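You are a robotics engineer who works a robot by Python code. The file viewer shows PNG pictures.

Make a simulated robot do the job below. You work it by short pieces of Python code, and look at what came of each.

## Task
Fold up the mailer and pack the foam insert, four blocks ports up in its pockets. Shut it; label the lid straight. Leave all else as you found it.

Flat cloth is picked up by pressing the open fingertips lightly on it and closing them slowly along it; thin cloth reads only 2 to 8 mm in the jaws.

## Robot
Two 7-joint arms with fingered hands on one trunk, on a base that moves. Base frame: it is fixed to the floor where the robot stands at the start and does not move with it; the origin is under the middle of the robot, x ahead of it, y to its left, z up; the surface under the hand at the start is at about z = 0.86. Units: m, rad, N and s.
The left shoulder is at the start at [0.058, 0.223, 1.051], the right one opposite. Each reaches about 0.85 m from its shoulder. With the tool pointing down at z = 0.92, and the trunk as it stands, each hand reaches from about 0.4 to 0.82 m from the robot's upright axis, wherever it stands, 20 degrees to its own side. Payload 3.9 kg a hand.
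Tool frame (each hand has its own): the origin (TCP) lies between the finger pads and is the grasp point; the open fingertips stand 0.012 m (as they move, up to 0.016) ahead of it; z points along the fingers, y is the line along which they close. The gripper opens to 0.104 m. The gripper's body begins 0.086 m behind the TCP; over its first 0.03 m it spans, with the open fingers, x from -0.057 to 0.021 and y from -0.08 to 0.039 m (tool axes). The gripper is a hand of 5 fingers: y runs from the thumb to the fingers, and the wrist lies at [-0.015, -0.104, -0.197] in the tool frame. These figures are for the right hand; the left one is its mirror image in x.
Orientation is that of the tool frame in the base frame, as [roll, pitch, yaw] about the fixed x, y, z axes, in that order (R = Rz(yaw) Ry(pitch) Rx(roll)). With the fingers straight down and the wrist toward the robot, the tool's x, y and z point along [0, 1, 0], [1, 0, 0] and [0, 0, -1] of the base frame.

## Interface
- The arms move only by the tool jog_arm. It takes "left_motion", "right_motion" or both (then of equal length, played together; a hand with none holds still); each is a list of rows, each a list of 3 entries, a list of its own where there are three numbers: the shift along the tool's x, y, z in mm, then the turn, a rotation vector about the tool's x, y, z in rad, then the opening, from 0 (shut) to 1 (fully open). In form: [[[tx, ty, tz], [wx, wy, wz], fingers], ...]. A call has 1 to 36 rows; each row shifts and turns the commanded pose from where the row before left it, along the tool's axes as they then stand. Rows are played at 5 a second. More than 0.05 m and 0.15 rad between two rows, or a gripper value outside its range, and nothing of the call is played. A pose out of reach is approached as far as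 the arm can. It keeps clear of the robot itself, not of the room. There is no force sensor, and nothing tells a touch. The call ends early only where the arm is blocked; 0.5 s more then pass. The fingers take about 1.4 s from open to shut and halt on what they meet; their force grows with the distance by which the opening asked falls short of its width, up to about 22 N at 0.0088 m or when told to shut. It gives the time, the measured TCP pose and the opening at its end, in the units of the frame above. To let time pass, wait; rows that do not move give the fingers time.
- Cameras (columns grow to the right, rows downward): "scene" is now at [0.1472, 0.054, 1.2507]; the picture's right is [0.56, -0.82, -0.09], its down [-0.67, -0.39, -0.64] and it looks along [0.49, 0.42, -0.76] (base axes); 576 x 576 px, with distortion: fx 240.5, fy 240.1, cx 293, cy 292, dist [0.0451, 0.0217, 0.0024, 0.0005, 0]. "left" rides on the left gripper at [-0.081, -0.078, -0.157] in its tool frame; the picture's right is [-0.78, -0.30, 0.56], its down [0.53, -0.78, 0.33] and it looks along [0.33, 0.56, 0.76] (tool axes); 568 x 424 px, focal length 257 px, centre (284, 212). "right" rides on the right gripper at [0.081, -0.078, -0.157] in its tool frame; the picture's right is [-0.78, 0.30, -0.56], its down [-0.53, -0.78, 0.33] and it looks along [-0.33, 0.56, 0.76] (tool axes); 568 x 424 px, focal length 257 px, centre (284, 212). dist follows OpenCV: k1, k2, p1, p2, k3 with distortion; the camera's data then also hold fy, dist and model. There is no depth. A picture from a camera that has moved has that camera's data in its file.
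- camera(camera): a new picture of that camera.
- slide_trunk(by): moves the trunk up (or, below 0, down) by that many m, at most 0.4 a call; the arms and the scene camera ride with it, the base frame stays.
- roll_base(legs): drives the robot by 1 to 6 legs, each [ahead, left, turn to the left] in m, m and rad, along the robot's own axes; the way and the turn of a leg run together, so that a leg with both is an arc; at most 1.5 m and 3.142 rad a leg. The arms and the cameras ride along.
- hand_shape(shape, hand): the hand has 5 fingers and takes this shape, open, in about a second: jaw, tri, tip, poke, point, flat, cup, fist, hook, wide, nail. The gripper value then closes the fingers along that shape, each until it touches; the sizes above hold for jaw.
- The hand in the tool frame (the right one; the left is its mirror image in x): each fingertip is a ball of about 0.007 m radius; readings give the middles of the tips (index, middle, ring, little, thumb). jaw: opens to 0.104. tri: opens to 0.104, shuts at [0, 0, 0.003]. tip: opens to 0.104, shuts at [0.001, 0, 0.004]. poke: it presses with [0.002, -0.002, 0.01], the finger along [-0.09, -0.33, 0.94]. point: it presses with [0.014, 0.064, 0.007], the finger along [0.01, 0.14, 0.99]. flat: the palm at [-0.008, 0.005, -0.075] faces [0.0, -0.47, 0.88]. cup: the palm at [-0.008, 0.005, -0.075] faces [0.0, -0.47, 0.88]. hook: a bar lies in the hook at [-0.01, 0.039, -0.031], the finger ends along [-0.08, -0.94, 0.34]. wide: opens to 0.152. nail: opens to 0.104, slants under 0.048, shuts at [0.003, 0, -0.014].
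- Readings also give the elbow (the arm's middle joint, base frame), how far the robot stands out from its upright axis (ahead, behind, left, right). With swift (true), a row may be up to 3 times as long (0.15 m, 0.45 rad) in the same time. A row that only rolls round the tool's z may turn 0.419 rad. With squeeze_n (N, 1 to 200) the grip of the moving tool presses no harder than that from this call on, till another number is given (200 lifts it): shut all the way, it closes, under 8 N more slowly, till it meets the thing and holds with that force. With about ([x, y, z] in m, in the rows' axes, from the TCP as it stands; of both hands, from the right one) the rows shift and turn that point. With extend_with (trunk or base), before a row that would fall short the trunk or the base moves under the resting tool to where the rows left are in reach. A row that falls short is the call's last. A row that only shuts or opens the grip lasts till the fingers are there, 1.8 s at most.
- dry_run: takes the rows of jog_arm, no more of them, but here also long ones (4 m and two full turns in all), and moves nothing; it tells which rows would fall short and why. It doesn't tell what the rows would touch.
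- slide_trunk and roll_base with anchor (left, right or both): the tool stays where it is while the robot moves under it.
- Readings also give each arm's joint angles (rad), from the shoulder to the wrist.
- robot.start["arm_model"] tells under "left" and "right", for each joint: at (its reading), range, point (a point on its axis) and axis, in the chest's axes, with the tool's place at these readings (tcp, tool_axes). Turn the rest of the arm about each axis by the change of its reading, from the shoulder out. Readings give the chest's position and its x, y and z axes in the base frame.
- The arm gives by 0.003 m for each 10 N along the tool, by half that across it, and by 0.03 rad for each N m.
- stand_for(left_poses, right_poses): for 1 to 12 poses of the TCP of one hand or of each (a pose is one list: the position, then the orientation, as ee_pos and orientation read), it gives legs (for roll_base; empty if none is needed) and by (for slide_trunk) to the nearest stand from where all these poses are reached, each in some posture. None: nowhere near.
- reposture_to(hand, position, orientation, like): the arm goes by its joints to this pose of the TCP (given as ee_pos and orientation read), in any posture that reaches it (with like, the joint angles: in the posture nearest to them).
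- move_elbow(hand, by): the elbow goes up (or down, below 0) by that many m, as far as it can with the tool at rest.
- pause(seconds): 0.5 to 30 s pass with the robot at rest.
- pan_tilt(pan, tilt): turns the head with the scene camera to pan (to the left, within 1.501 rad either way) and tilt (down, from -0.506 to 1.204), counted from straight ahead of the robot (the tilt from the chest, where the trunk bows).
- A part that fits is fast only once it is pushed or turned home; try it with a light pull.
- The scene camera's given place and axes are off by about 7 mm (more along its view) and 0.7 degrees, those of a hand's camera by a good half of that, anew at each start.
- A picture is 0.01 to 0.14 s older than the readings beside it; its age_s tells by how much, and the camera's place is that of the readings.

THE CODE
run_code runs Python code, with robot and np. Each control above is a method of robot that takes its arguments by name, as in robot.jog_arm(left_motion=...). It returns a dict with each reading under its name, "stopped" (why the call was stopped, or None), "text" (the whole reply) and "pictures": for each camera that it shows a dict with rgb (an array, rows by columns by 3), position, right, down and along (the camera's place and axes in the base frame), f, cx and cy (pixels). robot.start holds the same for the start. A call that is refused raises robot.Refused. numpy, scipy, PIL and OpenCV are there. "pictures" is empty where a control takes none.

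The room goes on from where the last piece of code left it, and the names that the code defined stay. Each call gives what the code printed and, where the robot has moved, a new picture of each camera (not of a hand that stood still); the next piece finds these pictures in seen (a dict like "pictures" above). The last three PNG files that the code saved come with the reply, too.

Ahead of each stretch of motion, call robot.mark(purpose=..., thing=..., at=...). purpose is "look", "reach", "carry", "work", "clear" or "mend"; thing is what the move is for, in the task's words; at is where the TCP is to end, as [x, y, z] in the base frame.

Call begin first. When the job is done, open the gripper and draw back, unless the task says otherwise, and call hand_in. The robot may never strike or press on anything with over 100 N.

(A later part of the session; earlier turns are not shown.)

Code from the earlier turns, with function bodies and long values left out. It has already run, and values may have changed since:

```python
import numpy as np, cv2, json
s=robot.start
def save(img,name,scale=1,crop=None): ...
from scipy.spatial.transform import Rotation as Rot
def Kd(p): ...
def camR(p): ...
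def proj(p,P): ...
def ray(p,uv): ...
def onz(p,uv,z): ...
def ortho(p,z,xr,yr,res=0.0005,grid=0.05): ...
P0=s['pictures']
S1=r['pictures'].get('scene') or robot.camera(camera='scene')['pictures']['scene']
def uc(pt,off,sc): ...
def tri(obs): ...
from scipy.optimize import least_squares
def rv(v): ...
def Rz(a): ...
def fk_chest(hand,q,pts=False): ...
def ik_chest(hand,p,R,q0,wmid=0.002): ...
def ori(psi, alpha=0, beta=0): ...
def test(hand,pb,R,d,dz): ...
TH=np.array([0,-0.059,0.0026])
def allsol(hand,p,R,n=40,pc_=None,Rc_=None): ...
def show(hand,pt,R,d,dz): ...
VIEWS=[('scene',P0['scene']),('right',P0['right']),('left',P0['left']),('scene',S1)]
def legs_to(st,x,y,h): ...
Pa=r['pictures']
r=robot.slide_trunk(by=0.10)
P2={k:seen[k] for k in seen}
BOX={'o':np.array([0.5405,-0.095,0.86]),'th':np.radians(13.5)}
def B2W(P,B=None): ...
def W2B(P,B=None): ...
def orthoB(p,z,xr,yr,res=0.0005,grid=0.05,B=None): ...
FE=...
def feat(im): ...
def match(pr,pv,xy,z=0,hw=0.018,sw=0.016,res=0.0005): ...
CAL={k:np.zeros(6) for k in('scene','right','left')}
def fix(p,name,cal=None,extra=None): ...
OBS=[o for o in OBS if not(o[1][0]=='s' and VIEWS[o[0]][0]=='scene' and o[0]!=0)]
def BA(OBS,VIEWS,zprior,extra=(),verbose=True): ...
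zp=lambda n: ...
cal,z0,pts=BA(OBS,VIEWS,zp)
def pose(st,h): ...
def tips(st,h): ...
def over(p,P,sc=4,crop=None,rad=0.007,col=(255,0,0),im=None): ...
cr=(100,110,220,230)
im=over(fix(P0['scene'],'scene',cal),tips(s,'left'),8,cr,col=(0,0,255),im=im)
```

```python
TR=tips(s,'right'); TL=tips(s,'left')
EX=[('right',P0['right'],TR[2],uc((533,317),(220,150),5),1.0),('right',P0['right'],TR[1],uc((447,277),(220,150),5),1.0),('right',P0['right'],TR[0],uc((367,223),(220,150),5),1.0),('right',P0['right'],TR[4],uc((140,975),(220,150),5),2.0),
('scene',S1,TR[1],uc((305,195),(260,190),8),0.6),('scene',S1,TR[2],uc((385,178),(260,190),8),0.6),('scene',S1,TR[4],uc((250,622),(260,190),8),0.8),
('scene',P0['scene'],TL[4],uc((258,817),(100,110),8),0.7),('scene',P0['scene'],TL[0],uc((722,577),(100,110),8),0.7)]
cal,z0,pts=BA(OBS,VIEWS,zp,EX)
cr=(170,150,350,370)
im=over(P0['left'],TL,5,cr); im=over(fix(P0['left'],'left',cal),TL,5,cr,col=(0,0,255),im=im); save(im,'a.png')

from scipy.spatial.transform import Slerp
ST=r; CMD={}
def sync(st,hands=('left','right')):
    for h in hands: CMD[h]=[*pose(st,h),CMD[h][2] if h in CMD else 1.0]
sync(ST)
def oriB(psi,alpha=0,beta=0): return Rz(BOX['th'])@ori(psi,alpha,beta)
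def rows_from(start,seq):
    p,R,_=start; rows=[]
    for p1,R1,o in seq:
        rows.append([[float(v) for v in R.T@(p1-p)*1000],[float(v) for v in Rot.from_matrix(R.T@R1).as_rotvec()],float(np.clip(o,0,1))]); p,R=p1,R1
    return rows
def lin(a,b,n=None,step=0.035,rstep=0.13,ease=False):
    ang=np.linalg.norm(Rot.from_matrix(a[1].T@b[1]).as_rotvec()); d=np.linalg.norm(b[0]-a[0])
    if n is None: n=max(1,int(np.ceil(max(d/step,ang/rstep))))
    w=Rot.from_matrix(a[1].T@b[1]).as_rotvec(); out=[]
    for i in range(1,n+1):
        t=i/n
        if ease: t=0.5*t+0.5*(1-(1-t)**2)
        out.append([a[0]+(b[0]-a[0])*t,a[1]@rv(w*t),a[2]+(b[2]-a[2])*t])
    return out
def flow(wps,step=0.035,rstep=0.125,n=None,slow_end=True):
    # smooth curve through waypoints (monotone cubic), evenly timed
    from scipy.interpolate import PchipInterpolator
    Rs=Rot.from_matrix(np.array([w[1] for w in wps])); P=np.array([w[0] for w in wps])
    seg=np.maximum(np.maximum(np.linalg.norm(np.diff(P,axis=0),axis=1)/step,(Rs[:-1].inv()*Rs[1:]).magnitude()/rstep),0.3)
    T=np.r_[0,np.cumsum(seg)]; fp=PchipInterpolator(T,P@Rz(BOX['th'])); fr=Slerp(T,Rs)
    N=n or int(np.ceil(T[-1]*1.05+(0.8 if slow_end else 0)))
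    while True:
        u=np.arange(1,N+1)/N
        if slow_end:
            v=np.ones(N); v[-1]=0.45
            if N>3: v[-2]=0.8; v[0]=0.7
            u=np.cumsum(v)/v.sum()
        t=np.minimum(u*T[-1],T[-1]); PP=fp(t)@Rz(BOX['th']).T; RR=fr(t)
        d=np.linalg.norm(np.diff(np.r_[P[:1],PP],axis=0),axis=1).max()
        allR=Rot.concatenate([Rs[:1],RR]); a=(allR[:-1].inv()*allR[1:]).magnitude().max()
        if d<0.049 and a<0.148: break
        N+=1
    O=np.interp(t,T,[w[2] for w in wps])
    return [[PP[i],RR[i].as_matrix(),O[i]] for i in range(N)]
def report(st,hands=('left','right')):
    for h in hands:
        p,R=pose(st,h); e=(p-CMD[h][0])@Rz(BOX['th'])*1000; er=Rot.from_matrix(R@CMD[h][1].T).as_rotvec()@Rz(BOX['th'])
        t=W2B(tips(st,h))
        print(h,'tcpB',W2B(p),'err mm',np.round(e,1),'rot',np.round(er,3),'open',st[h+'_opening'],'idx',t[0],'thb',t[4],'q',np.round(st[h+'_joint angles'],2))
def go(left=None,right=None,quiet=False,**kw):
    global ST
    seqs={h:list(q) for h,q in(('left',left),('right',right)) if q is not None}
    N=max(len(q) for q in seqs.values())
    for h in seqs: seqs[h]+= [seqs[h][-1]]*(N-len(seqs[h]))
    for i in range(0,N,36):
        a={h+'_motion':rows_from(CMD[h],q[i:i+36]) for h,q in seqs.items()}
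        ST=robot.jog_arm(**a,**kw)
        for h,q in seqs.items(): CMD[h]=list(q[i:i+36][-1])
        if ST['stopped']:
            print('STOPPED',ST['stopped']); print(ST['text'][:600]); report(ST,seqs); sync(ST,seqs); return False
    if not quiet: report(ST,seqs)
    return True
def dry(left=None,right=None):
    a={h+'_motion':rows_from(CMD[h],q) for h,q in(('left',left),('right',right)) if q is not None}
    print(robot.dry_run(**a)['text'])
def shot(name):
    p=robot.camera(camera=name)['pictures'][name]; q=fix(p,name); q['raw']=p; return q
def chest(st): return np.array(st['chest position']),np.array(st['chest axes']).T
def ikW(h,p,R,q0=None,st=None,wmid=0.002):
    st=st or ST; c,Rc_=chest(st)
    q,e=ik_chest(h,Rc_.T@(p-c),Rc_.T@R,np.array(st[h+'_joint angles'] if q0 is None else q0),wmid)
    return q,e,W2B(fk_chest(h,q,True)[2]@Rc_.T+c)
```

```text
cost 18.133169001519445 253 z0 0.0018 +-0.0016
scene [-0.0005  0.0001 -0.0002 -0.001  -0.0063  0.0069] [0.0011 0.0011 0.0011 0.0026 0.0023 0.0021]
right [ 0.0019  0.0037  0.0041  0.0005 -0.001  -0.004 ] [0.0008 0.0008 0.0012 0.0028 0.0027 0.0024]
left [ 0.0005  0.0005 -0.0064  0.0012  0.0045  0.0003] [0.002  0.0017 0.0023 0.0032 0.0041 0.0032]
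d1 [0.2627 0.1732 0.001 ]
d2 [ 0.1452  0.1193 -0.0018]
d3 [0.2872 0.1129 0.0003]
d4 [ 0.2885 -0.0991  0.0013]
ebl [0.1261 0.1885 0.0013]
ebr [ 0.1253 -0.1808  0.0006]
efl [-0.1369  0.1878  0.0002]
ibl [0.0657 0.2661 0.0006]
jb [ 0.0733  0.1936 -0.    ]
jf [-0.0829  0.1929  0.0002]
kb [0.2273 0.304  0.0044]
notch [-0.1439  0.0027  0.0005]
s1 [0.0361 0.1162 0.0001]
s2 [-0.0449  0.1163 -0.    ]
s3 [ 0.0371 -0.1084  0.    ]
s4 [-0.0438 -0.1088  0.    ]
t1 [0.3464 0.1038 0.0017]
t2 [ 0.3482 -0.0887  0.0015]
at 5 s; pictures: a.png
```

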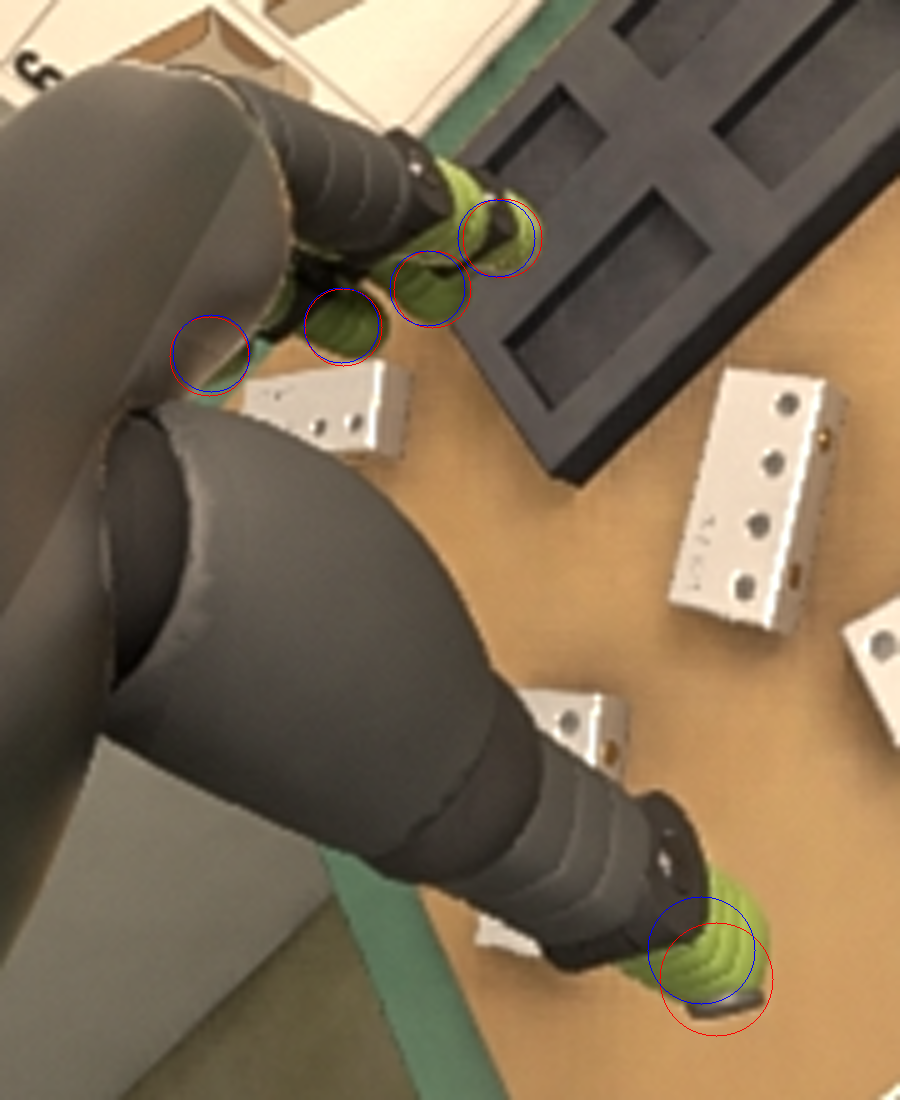

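```python
EX+=[('left',P0['left'],TL[i],uc(p_,(170,150),5),sg) for i,p_,sg in[(0,(498,236),1),(1,(430,287),1),(2,(345,327),1),(4,(706,953),2)]]
cal,z0,pts=BA(OBS,VIEWS,zp,EX,verbose=False); CAL=cal; print(cal,z0)
BOX0=dict(BOX)
c=np.mean([pts[k] for k in('s1','s2','s3','s4')],0)
BOX={'o':B2W([c[0],c[1],0]),'th':np.radians(13.9)}; print(BOX)
save(orthoB(fix(P2['right'],'right'),z0,(-0.19,0.37),(-0.21,0.31),0.0004,0.02),'a.png')
for a in[(0,40),(20,40),(30,40),(20,25)]:
    R=oriB(*a); p=B2W([-0.175,-0.05,0.07])-R@TH
    q,e,W=ikW('right',p,R,[1.3,0.8,-1.5,2.3,0,-1.1,1.3]); print(a,np.round(q,2),round(e,4),W[3],W[5])
for a in[(-40,0),(-60,0),(-60,10)]:
    R=oriB(*a); p=B2W([0,0.06,0.06])
    q,e,W=ikW('left',p,R); print(a,np.round(q,2),round(e,4),W[3],W[5])
```

```text
{'scene': array([-0.0006,  0.0001, -0.0001, -0.0009, -0.0062,  0.007 ]), 'right': array([ 0.0019,  0.0037,  0.0042,  0.0005, -0.001 , -0.0038]), 'left': array([-0.0002,  0.0006, -0.0063,  0.0013,  0.005 ,  0.0006])} 0.001673319290351173
{'o': array([ 0.5359, -0.0922,  0.86  ]), 'th': np.float64(0.2426007660272118)}
(0, 40) [ 0.38  0.23 -0.95  2.42 -0.67 -1.55  0.77] 0.0001 [-0.405  -0.2848 -0.0037] [-0.3382 -0.0649  0.1939]
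(20, 40) [ 0.62  0.59 -1.06  2.48 -0.26 -1.31  0.98] 0.0001 [-0.3608 -0.3912  0.0644] [-0.3233 -0.1199  0.1939]
(30, 40) [ 0.71  0.73 -1.1   2.47 -0.1  -1.09  1.03] 0.0 [-0.3563 -0.4288  0.1002] [-0.3089 -0.1445  0.1939]
(20, 25) [ 1.1   0.63 -1.33  2.4   0.19 -1.47  1.24] 0.0 [-0.278  -0.4024  0.1652] [-0.2879 -0.107   0.232 ]
(-40, 0) [ 1.34  0.59 -1.3   1.66  1.12 -1.09  0.38] 0.0 [-0.2412  0.3866  0.2233] [-0.0704  0.1386  0.2573]
(-60, 0) [ 1.31  0.57 -1.22  1.53  1.4  -1.09 -0.16] 0.0 [-0.2401  0.3811  0.2157] [-0.0393  0.1579  0.2573]
(-60, 10) [ 1.15  0.63 -1.07  1.61  1.36 -0.98 -0.23] 0.0 [-0.2645  0.3986  0.1806] [-0.0556  0.1862  0.2361]
at 5 s; pictures: a.png
```

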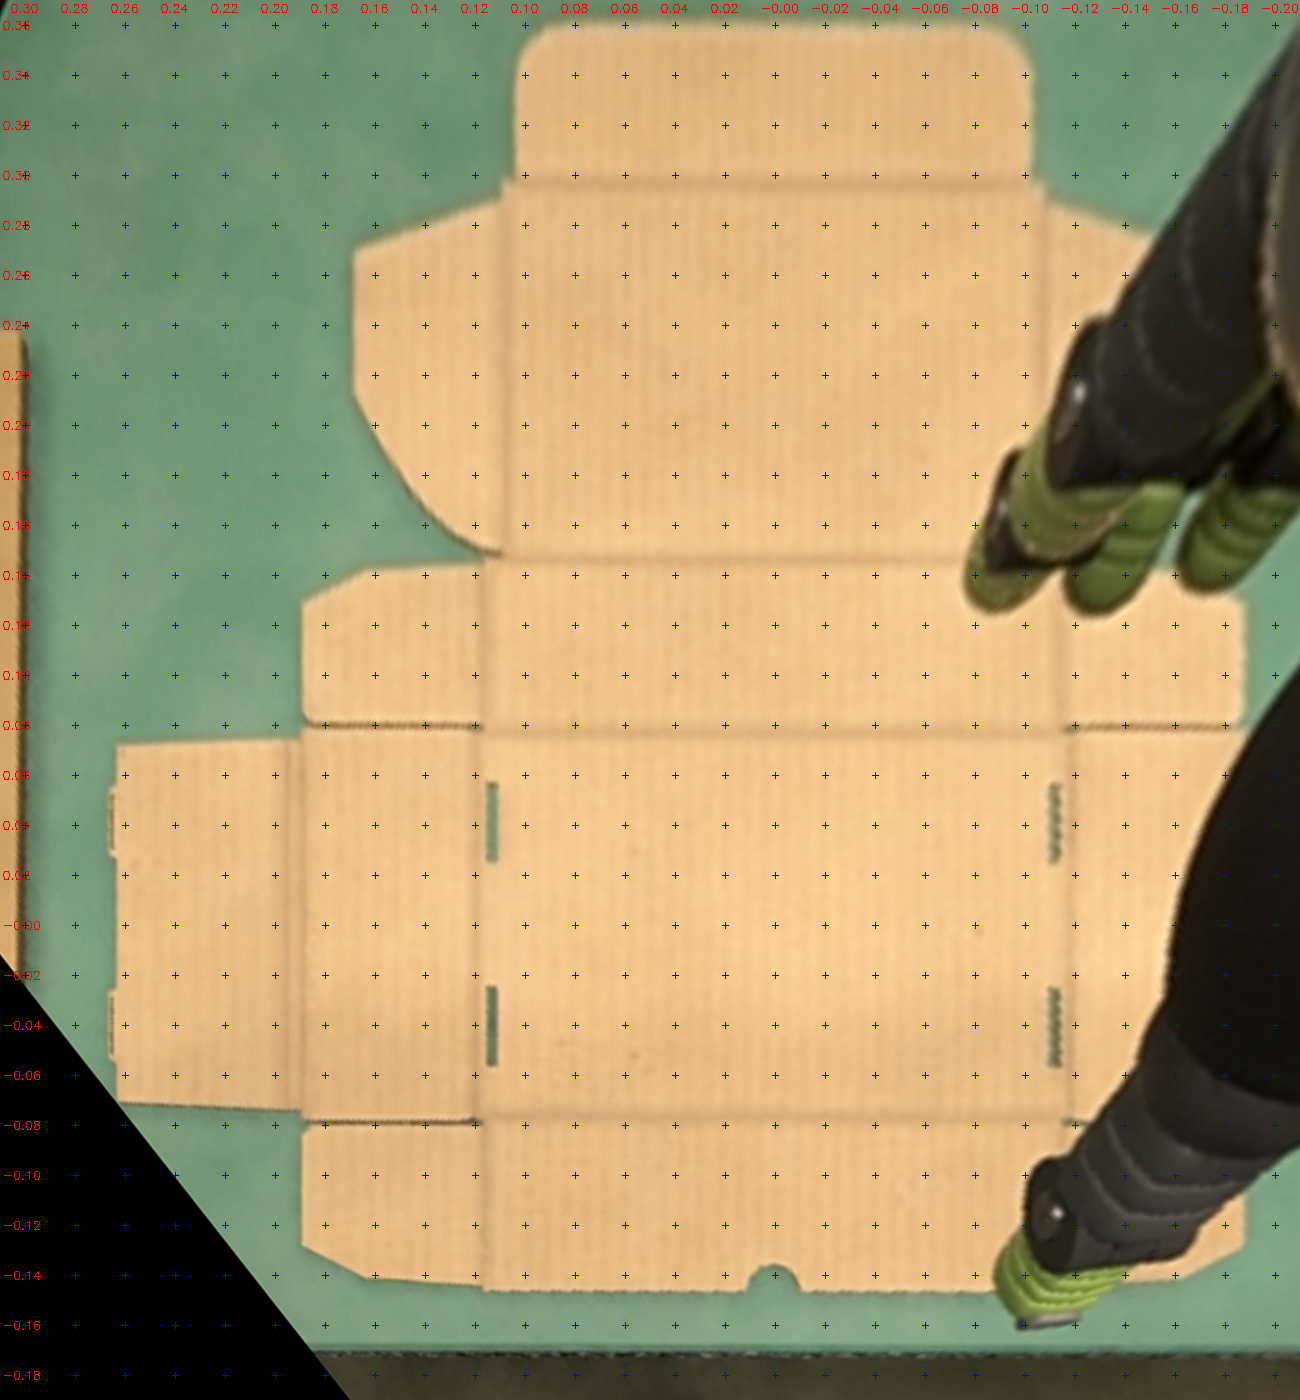

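```python
R=oriB(20,25); p=B2W([-0.165,-0.07,0.12])-R@TH
q,e,W=ikW('right',p,R,[1.3,0.8,-1.5,2.3,0,-1.1,1.3]); print(np.round(q,2),e,W[3],W[5])
q0=np.array(ST['right_joint angles']); c_,Rc_=chest(ST)
for t in np.linspace(0,1,11):
    pp,RR,pt=fk_chest('right',q0+(q-q0)*t,True)
    print(round(t,1),W2B(Rc_@pp+c_),'thumb',W2B(Rc_@(pp+RR@TH)+c_),'cam',W2B(Rc_@(pp+RR@[0.081,-0.078,-0.157])+c_))
print(W2B(ST['chest position']),W2B(P2['scene']['position']))
```

```text
[ 1.43  0.73 -1.44  2.42  0.43 -1.41  1.36] 3.0782920537278685e-05 [-0.2668 -0.4283  0.2518] [-0.2779 -0.1269  0.282 ]
0.0 [-0.1057  0.002   0.2274] thumb [-0.1647  0.0025  0.225 ] cam [-0.1824  0.0837  0.3846]
0.1 [-0.1655  0.0651  0.2086] thumb [-0.2222  0.0668  0.2247] cam [-0.1843  0.0794  0.4002]
0.2 [-0.2255  0.1145  0.2276] thumb [-0.2709  0.1146  0.2654] cam [-0.1705  0.061   0.4049]
0.3 [-0.2628  0.1452  0.2743] thumb [-0.2855  0.1393  0.3285] cam [-0.1508  0.035   0.3864]
0.4 [-0.2653  0.1566  0.3277] thumb [-0.2586  0.1405  0.3841] cam [-0.1421  0.009   0.3451]
0.5 [-0.2351  0.1506  0.3659] thumb [-0.2027  0.1224  0.4064] cam [-0.1569 -0.011   0.2946]
0.6 [-0.1857  0.1301  0.3733] thumb [-0.1428  0.0912  0.3848] cam [-0.1941 -0.0218  0.2544]
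0.7 [-0.1359  0.0982  0.346 ] thumb [-0.103   0.0531  0.3268] cam [-0.239  -0.0237  0.2374]
0.8 [-0.1021  0.0566  0.2901] thumb [-0.0958  0.0124  0.2515] cam [-0.2725 -0.0204  0.242 ]
0.9 [-0.0945  0.0064  0.2188] thumb [-0.1198 -0.0285  0.1784] cam [-0.2828 -0.0179  0.254 ]
1.0 [-0.1157 -0.0521  0.1473] thumb [-0.1649 -0.07    0.12  ] cam [-0.2722 -0.0228  0.2566]
[-0.5561  0.0021  0.2993] [-0.4394  0.0015  0.5013]
at 5 s; pictures: none, as the robot has not moved
```

```python
def eul(R): return [float(v) for v in Rot.from_matrix(R).as_euler('xyz')]
def fl(p): return [round(float(v),4) for v in p]
robot.mark(purpose='reach',thing='mailer front wall',at=fl(p))
ST=robot.reposture_to(hand='right',position=fl(p),orientation=eul(R),like=fl(q)); print(ST['stopped'])
CMD['right']=[p,R,1.0]
ST=robot.hand_shape(shape='nail',hand='right'); print(ST['right_fingertips'],ST['right_opening'])
sync(ST,['left'])
Lh=[B2W([0.0,0.05,0.045]),oriB(-60,10),0.0]
seqL=flow([CMD['left'],[B2W([-0.06,0.22,0.2]),oriB(-35,5),0.4],Lh],step=0.045)
dry(left=seqL)
```

```text
None
[[0.0002, 0.0582, 0.0022], [-0.0096, -0.0038, -0.0429], [-0.0252, -0.0075, -0.0518], [-0.0358, -0.0092, -0.0574], [0.0001, -0.0586, 0.0026]] 0.0976
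left hand would fall short: row 13, 14 (row 13: joint 1, 2 at its end (1 is at the shoulder); short by 0.01 m and 0.017 rad; another posture of the arm reaches the last pose; with extend_with the robot looks for a place from which the rows are in reach)
left fingertips at the last pose, as now bent (base frame): [[0.562, -0.091, 0.913], [0.575, -0.08, 0.912], [0.587, -0.069, 0.916], [0.593, -0.054, 0.934], [0.486, -0.004, 0.893]]
at 11 s; pictures: scene, right
```

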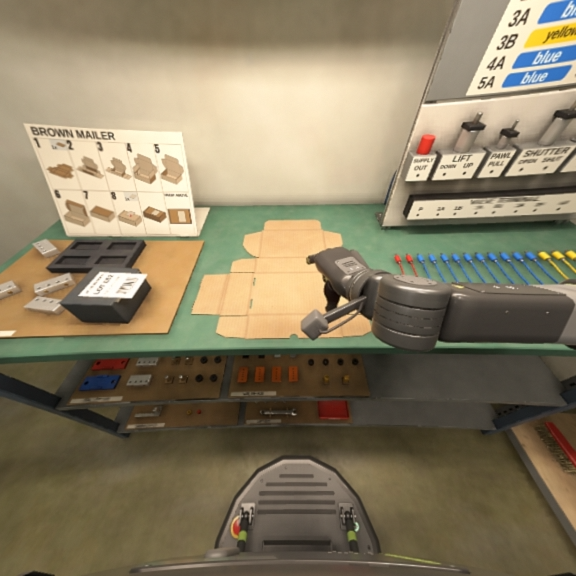

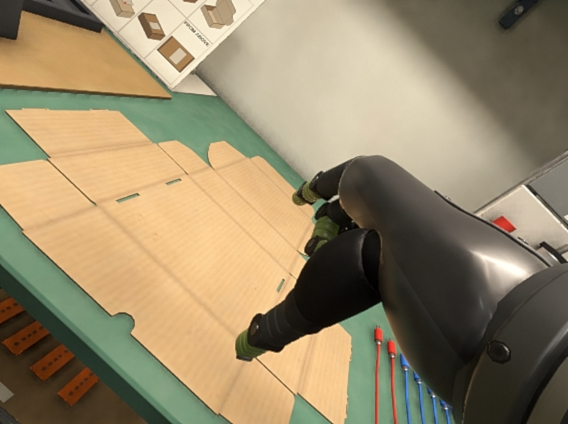

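```python
VIEWS.append(('right',seen['right'])); P3=dict(seen)
Lp=B2W([0.0,0.06,0.09]); LR=oriB(-60,10)
qL,e,W=ikW('left',Lp,LR,[1.15,0.63,-1.07,1.61,1.36,-0.98,-0.23]); print(np.round(qL,2),e,W[3],W[5])
q0=np.array(ST['left_joint angles']); c_,Rc_=chest(ST)
for t in np.linspace(0,1,11):
    pp,RR,pt=fk_chest('left',q0+(qL-q0)*t,True)
    print(round(t,1),W2B(Rc_@pp+c_),'thumb',W2B(Rc_@(pp+RR@TH)+c_),'cam',W2B(Rc_@(pp+RR@[-0.081,-0.078,-0.157])+c_),'el',W2B(Rc_@pt[3]+c_))
report(ST)
save(orthoB(fix(P3['right'],'right'),z0,(-0.19,0.2),(-0.21,0.31),0.0004,0.02),'a.png')
```

```text
[ 1.22  0.64 -1.09  1.62  1.4  -1.   -0.2 ] 1.5331266055289924e-06 [-0.2596  0.4006  0.2005] [-0.0557  0.1862  0.2662]
0.0 [-0.1978  0.494   0.2963] thumb [-0.2568  0.4946  0.2938] cam [-0.2763  0.4142  0.4536] el [-0.4754  0.5435  0.2475]
0.1 [-0.1638  0.4739  0.2657] thumb [-0.2226  0.4794  0.2627] cam [-0.2493  0.4102  0.4267] el [-0.4589  0.5373  0.2285]
0.2 [-0.1302  0.4458  0.237 ] thumb [-0.1882  0.4564  0.2332] cam [-0.2222  0.3981  0.4   ] el [-0.4399  0.529   0.212 ]
0.3 [-0.0982  0.4101  0.211 ] thumb [-0.1549  0.426   0.2058] cam [-0.1962  0.3781  0.3743] el [-0.4188  0.5187  0.1984]
0.4 [-0.0691  0.3675  0.188 ] thumb [-0.1238  0.3888  0.1812] cam [-0.1724  0.3507  0.3503] el [-0.3962  0.5064  0.1881]
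0.5 [-0.0441  0.3195  0.1679] thumb [-0.0961  0.3461  0.1595] cam [-0.1518  0.3169  0.3281] el [-0.3726  0.4923  0.1812]
0.6 [-0.0241  0.2675  0.1503] thumb [-0.0728  0.2994  0.1403] cam [-0.1357  0.278   0.3076] el [-0.3485  0.4765  0.178 ]
0.7 [-0.0099  0.2135  0.1346] thumb [-0.0545  0.2504  0.1232] cam [-0.1246  0.2359  0.2884] el [-0.3247  0.4593  0.1784]
0.8 [-0.0014  0.1595  0.12  ] thumb [-0.0414  0.2012  0.1075] cam [-0.1189  0.1923  0.2697] el [-0.3016  0.4407  0.1824]
0.9 [0.0015 0.1076 0.1054] thumb [-0.0331  0.1537  0.0924] cam [-0.1183  0.1495  0.2509] el [-0.2797  0.4211  0.1898]
1.0 [0.   0.06 0.09] thumb [-0.0288  0.1099  0.0772] cam [-0.1222  0.1096  0.2311] el [-0.2596  0.4006  0.2005]
left tcpB [-0.1969  0.4976  0.2942] err mm [0. 0. 0.] rot [0. 0. 0.] open 0.1036 idx [-0.139   0.4905  0.2916] thb [-0.2559  0.4982  0.2918] q [ 0.43  1.35  0.55  1.86  1.44 -1.89  0.18]
right tcpB [-0.1158 -0.0517  0.1466] err mm [ 0.   0.4 -0.7] rot [-0.001 -0.001  0.002] open 0.0976 idx [-0.0654 -0.0331  0.1692] thb [-0.1646 -0.0695  0.1195] q [ 1.36  0.72 -1.37  2.42  0.42 -1.43  1.31]
at 11 s; pictures: a.png
```

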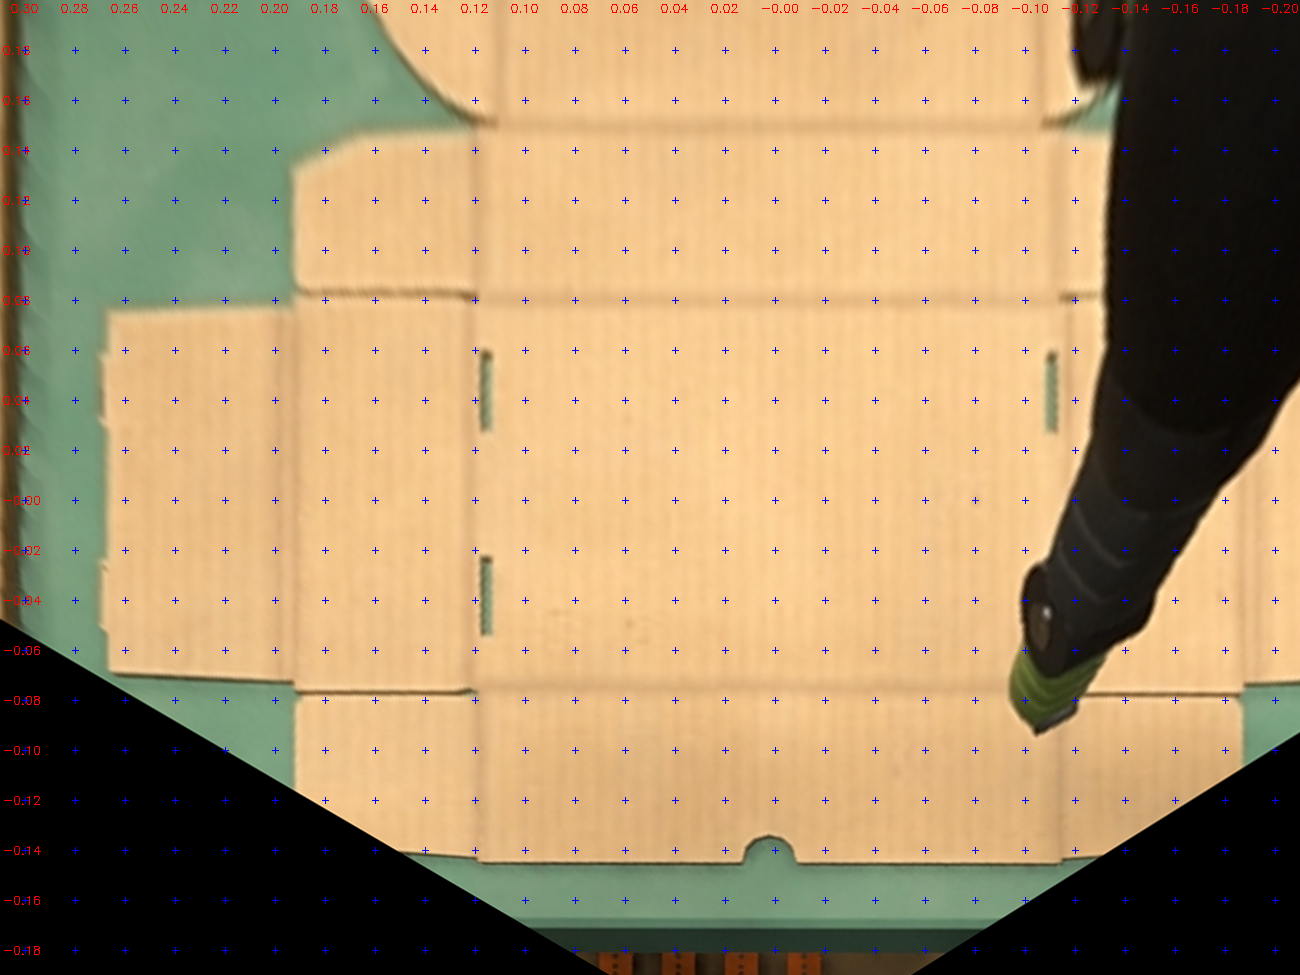

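```python
robot.mark(purpose='reach',thing='mailer base panel',at=fl(Lp))
ST=robot.reposture_to(hand='left',position=fl(Lp),orientation=eul(LR),like=fl(qL)); print(ST['stopped'])
CMD['left']=[Lp,LR,1.0]; report(ST)
```

```text
None
left tcpB [0.     0.0597 0.0896] err mm [ 0.  -0.3 -0.4] rot [-0.001  0.003  0.003] open 0.1036 idx [0.0234 0.0068 0.0972] thb [-0.029   0.1096  0.0768] q [ 1.23  0.65 -1.1   1.63  1.41 -0.99 -0.18]
right tcpB [-0.1145 -0.0512  0.1462] err mm [ 1.3  0.9 -1.1] rot [ 0.    -0.    -0.001] open 0.0976 idx [-0.0641 -0.0327  0.1688] thb [-0.1654 -0.07    0.12  ] q [ 1.36  0.72 -1.37  2.42  0.42 -1.43  1.31]
at 15 s; pictures: scene, left
```

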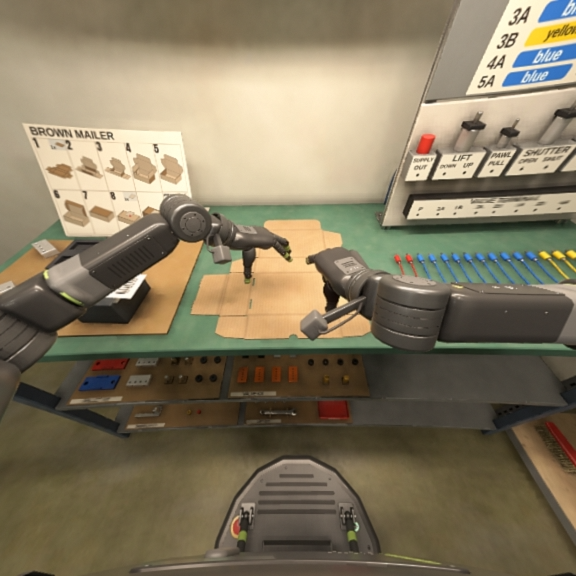

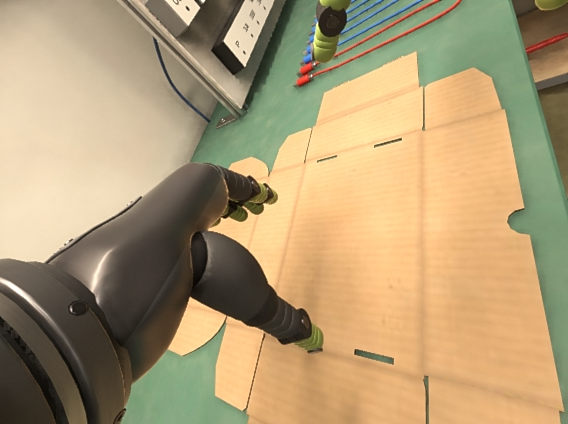

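```python
P4=dict(seen); VIEWS.append(('left',P4['left']))
FE={k:tuple(W2B(B2W(v,BOX0))[:2]) for k,v in pts.items()}
ref=fix(P2['right'],'right')
for i in (len(VIEWS)-2,len(VIEWS)-1):
    k,p=VIEWS[i]; pf=fix(p,k); row=[]
    for f,xy in FE.items():
        uv=proj(pf,B2W([xy[0],xy[1],z0]))[0]; H,W=p['rgb'].shape[:2]
        if not(8<uv[0]<W-8 and 8<uv[1]<H-8): continue
        zz=z0+pts[f][2]
        sc,m=match(ref,pf,xy,zz,hw=0.018 if f[0]=='s' else 0.012,sw=0.007)
        row.append('%s %.2f(%.1f,%.1f)'%(f,sc,(m[0]-xy[0])*1e3,(m[1]-xy[1])*1e3))
        if sc>(0.7 if f[0]=='s' else 0.96): OBS.append((i,f,proj(pf,B2W([m[0],m[1],zz]))[0]))
    print(k,row)
cal,z0n,ptsn=BA(OBS,VIEWS,zp,EX)
```

```text
right ['d1 0.99(6.5,3.5)', 'd2 0.96(5.0,6.5)', 'd3 0.99(5.0,2.5)', 'd4 0.99(3.5,2.0)', 'ebl 0.99(3.5,3.0)', 'ebr 0.47(-7.0,6.0)', 'ibl 0.99(3.5,4.0)', 'jb 0.99(3.0,3.5)', 'jf 0.99(1.5,3.0)', 'kb 0.98(5.0,3.5)', 'notch 1.00(1.0,1.0)', 's1 0.98(1.5,2.0)', 's2 0.99(1.0,2.0)', 's3 0.91(2.0,1.0)', 's4 0.30(-2.0,-7.0)', 't1 0.99(6.0,3.5)', 't2 0.99(5.0,0.5)']
left ['d1 0.38(-5.5,-6.0)', 'd2 0.94(3.5,-1.5)', 'd3 0.44(0.5,-6.0)', 'd4 0.88(-7.0,7.0)', 'ebl 1.00(1.5,-4.5)', 'ebr 0.99(0.5,-6.0)', 'notch 1.00(1.5,-3.0)', 's1 0.40(-7.0,-1.5)', 's2 0.99(0.5,-3.5)', 's3 0.65(1.5,-3.5)', 's4 0.40(2.0,-1.0)', 't1 0.20(7.0,-7.0)', 't2 0.19(-7.0,-3.0)']
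cost 32.06763713238102 311 z0 0.0029 +-0.0011
scene [-0.0005  0.0002 -0.0009 -0.001  -0.0055  0.0063] [0.001  0.0011 0.001  0.0023 0.0021 0.0018]
right [ 0.0023  0.004   0.0034 -0.0004 -0.0007 -0.0051] [0.0007 0.0007 0.001  0.0023 0.0023 0.002 ]
left [ 0.      0.0004 -0.0092 -0.0012  0.0049 -0.0002] [0.0009 0.0007 0.0011 0.0023 0.0029 0.0018]
d1 [0.2667 0.167  0.0009]
d2 [0.146  0.1153 0.0008]
d3 [0.2907 0.1066 0.0002]
d4 [ 0.2899 -0.1047  0.0017]
ebl [0.1305 0.1831 0.0012]
ebr [ 0.1251 -0.185   0.0021]
efl [-0.1325  0.1844  0.0001]
ibl [0.0704 0.2612 0.0005]
jb [0.0772 0.1888 0.0002]
jf [-0.0788  0.189   0.0005]
kb [0.2331 0.2982 0.0035]
notch [-0.1406 -0.0008  0.0003]
s1 [0.0395 0.1116 0.    ]
s2 [-0.0415  0.1123 -0.0001]
s3 [ 0.0394 -0.1128  0.    ]
s4 [-0.0415 -0.1126 -0.    ]
t1 [0.3487 0.0973 0.0022]
t2 [ 0.3508 -0.0956  0.0013]
at 15 s; pictures: none, as the robot has not moved
```

```python
CAL=cal; pts=ptsn; z0=z0n
Lpress=[B2W([0.0,0.05,0.0105]),oriB(-60,10),0.0]
sL=lin(CMD['left'],[B2W([0.0,0.05,0.02]),oriB(-60,10),0.0],n=6,ease=True); 
for w in sL: w[2]=0.0
sL+=lin(sL[-1],Lpress,n=3)
Rr=oriB(20,25); THn=np.array([0,-0.031,-0.008])
sR=lin(CMD['right'],[B2W([-0.162,-0.06,0.025])-Rr@THn,Rr,0.46],n=7,ease=True)
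robot.mark(purpose='reach',thing='mailer base panel and front wall',at=fl(sR[-1][0]))
go(left=sL,right=sR); print(ST['right_fingertips'],ST['left_fingertips'],W2B(tips(ST,'left')))
```

```text
left tcpB [-0.0023  0.0518  0.0214] err mm [-2.3  1.8 10.9] rot [0.013 0.007 0.006] open 0.0304 idx [-0.0006  0.0367  0.0199] thb [-0.0211  0.0817  0.0122] q [ 1.12  0.61 -1.15  1.57  1.33 -0.9  -0.23]
right tcpB [-0.1333 -0.0495  0.0322] err mm [-0.9 -0.3  1.3] rot [-0.001  0.    -0.   ] open 0.0475 idx [-0.1124 -0.0412  0.0582] thb [-0.1657 -0.0604  0.0321] q [ 1.1   0.72 -1.58  2.35 -0.02 -1.32  1.4 ]
[[0.0007, 0.0314, -0.0141], [-0.0086, -0.0036, -0.0467], [-0.0253, -0.0071, -0.0557], [-0.0364, -0.0078, -0.0618], [0.0008, -0.031, -0.0143]] [[-0.0062, 0.0134, 0.0037], [0.0117, 0.0137, 0.0036], [0.0268, 0.0143, 0.0], [0.0433, 0.0133, -0.0114], [-0.0011, -0.0364, 0.0035]] [[-0.0006  0.0367  0.0199]
 [ 0.0149  0.0455  0.02  ]
 [ 0.028   0.0531  0.0237]
 [ 0.0408  0.0638  0.0348]
 [-0.0211  0.0817  0.0122]]
at 19 s; pictures: scene, right, left
```

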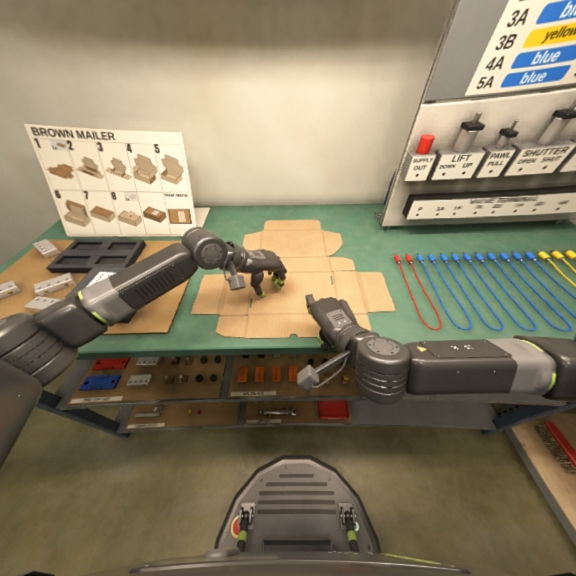

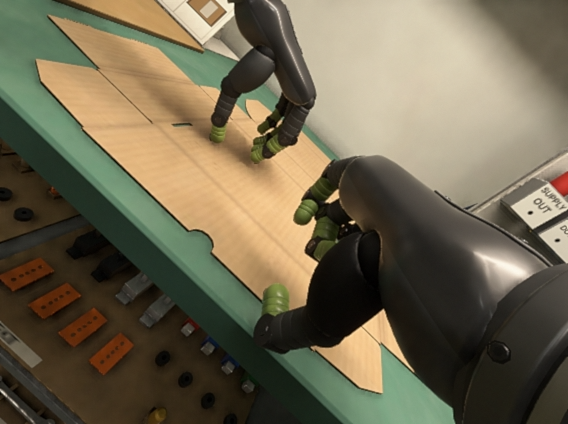

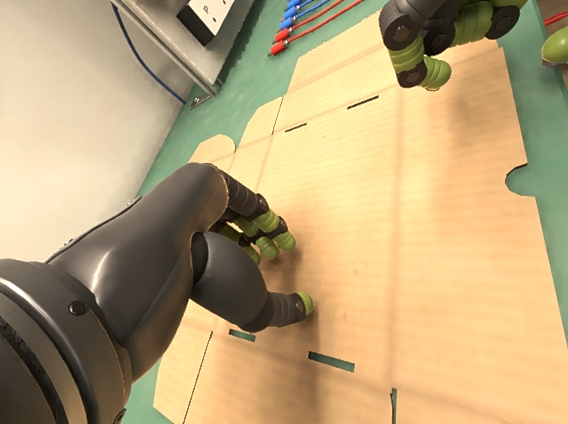

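```python
P5=dict(seen); ST5=ST
robot.mark(purpose='work',thing='mailer base panel (hold down)',at=fl(B2W([-0.001,0.051,0.0175])))
go(left=[[B2W([-0.001,0.051,0.0175]),oriB(-60,10),0.56]]*2); print(ST['left_fingertips'])
def toolview(p,st,h,x=0.0,res=0.0002,yr=(-0.09,0.09),zr=(-0.14,0.03)):
    pp,R=pose(st,h); ys=np.arange(yr[0],yr[1],res); zs=np.arange(zr[0],zr[1],res)
    Z,Y=np.meshgrid(zs,ys,indexing='ij'); uv=proj(p,np.c_[np.full(Y.size,x),Y.ravel(),Z.ravel()]@R.T+pp).reshape(Y.shape+(2,)).astype(np.float32)
    im=cv2.remap(p['rgb'],uv[...,0],uv[...,1],cv2.INTER_CUBIC)
    for y in np.arange(-0.08,0.081,0.02):
        for z in np.arange(-0.12,0.021,0.02): cv2.drawMarker(im,(int((y-yr[0])/res),int((z-zr[0])/res)),(255,0,0),cv2.MARKER_CROSS,8,1)
        cv2.putText(im,'%.2f'%y,(int((y-yr[0])/res)-15,12),0,0.4,(255,0,0),1)
    for z in np.arange(-0.12,0.021,0.02): cv2.putText(im,'%.2f'%z,(2,int((z-zr[0])/res)+4),0,0.4,(255,0,0),1)
    for t in st[h+'_fingertips']: cv2.circle(im,(int((t[1]-yr[0])/res),int((t[2]-zr[0])/res)),int(0.007/res),(0,0,255),1)
    return im
save(toolview(fix(P5['right'],'right'),ST5,'right'),'a.png')
save(toolview(fix(P5['right'],'right'),ST5,'left'),'b.png')
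save(toolview(fix(P5['left'],'left'),ST5,'right'),'c.png')
```

```text
left tcpB [-0.0003  0.0488  0.0202] err mm [ 0.7 -2.2  2.7] rot [ 0.003 -0.001  0.003] open 0.0535 idx [0.012  0.0153 0.0223] thb [-0.0162  0.0773  0.012 ] q [ 1.12  0.61 -1.14  1.58  1.33 -0.88 -0.23]
[[-0.0062, 0.035, 0.004], [0.0104, 0.0366, 0.0037], [0.0275, 0.0362, 0.0012], [0.0429, 0.0387, -0.0121], [0.0006, -0.0335, 0.0025]]
at 20 s; pictures: scene, left, a.png, b.png, c.png
```

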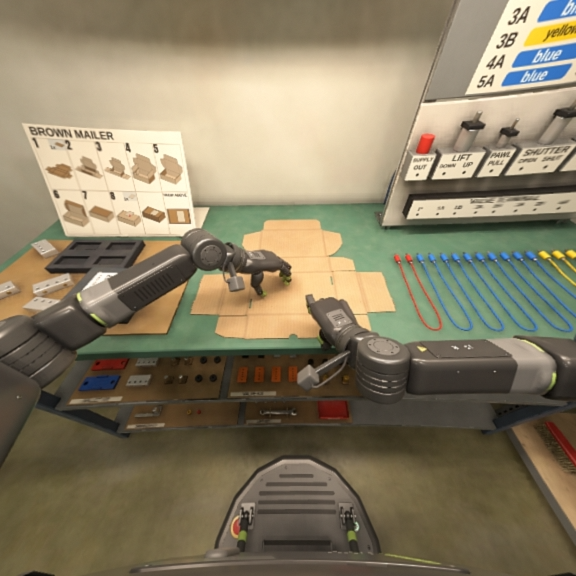

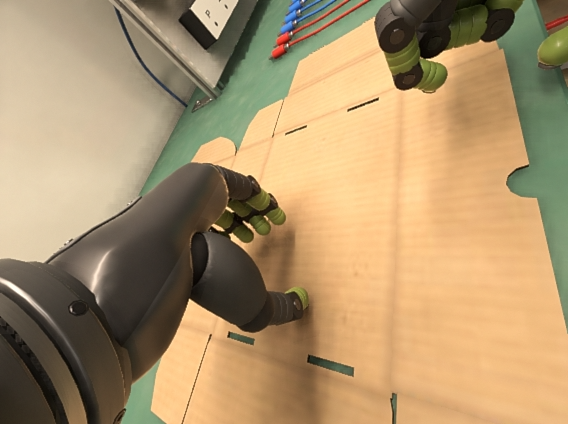

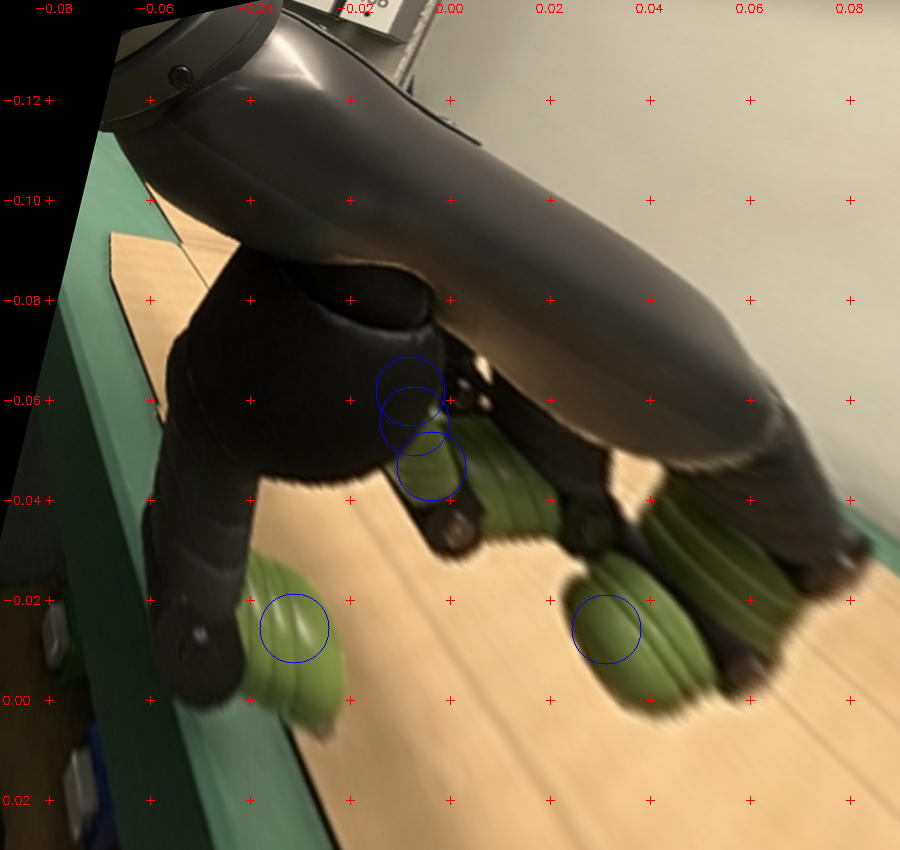

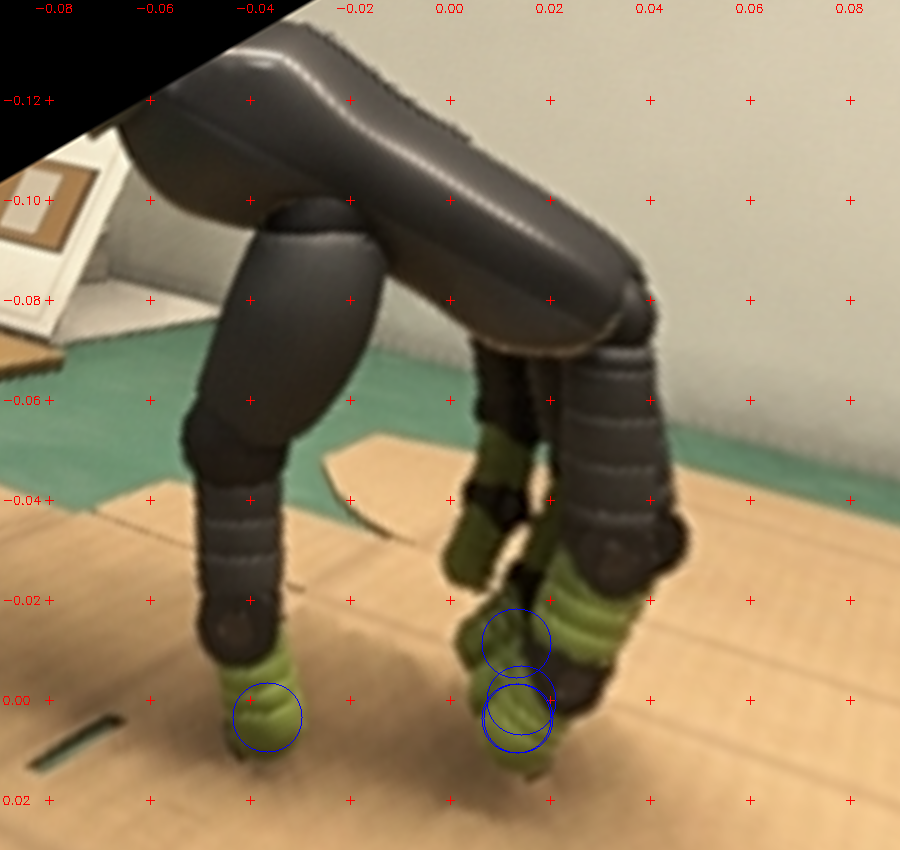

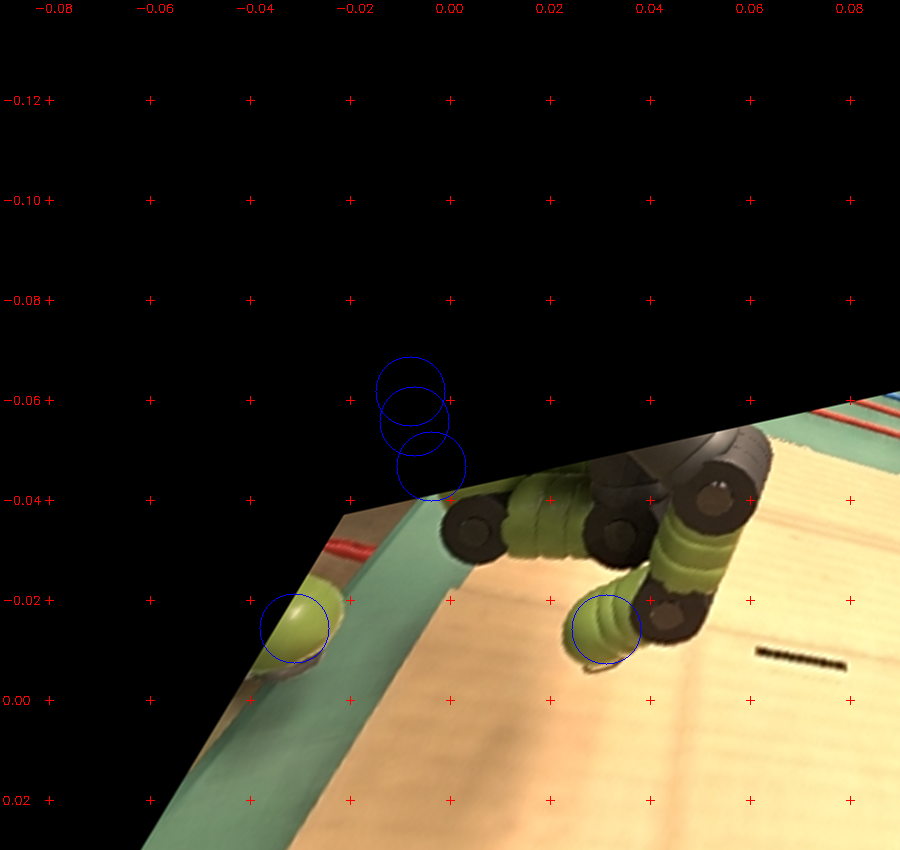

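```python
THn=np.array([0.0008,-0.031,-0.0143])
def TP(pt,R,o,t=None): return [B2W(pt)-R@(THn if t is None else t),R,o]
Rr=oriB(10,5)
sR=lin(CMD['right'],TP([-0.160,-0.06,0.016],Rr,0.46),n=4)+[TP([-0.160,-0.06,0.011],Rr,0.46),TP([-0.160,-0.06,0.008],Rr,0.46)]
dry(right=sR)
robot.mark(purpose='reach',thing='mailer front wall',at=fl(sR[-1][0]))
go(right=sR); print(ST['right_fingertips'],W2B(tips(ST,'right')))
pr=shot('right'); pl=shot('left')
save(orthoB(pr,z0,(-0.19,0.1),(-0.21,0.21),0.0003,0.02),'a.png')
save(orthoB(pl,z0,(-0.19,0.1),(-0.21,0.21),0.0003,0.02),'b.png')
```

```text
every row is in reach
right fingertips at the last pose, as now bent (base frame): [[0.451, -0.164, 0.873], [0.421, -0.188, 0.903], [0.424, -0.204, 0.912], [0.427, -0.215, 0.917], [0.395, -0.189, 0.868]]
right tcpB [-0.1285 -0.0565 -0.0032] err mm [-0.3 -1.3  0.3] rot [-0.001  0.001 -0.001] open 0.0477 idx [-0.099  -0.0506  0.0135] thb [-0.1602 -0.0612  0.0084] q [ 1.15  0.6  -1.5   2.19  0.42 -1.49  1.39]
[[0.0007, 0.0314, -0.0141], [-0.0086, -0.0036, -0.0467], [-0.0253, -0.0071, -0.0557], [-0.0364, -0.0078, -0.0618], [0.0008, -0.031, -0.0143]] [[-0.099  -0.0506  0.0135]
 [-0.1345 -0.0662  0.043 ]
 [-0.1358 -0.0834  0.0517]
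 [-0.1351 -0.0945  0.0577]
 [-0.1602 -0.0612  0.0084]]
at 22 s; pictures: scene, right, left, a.png, b.png
```

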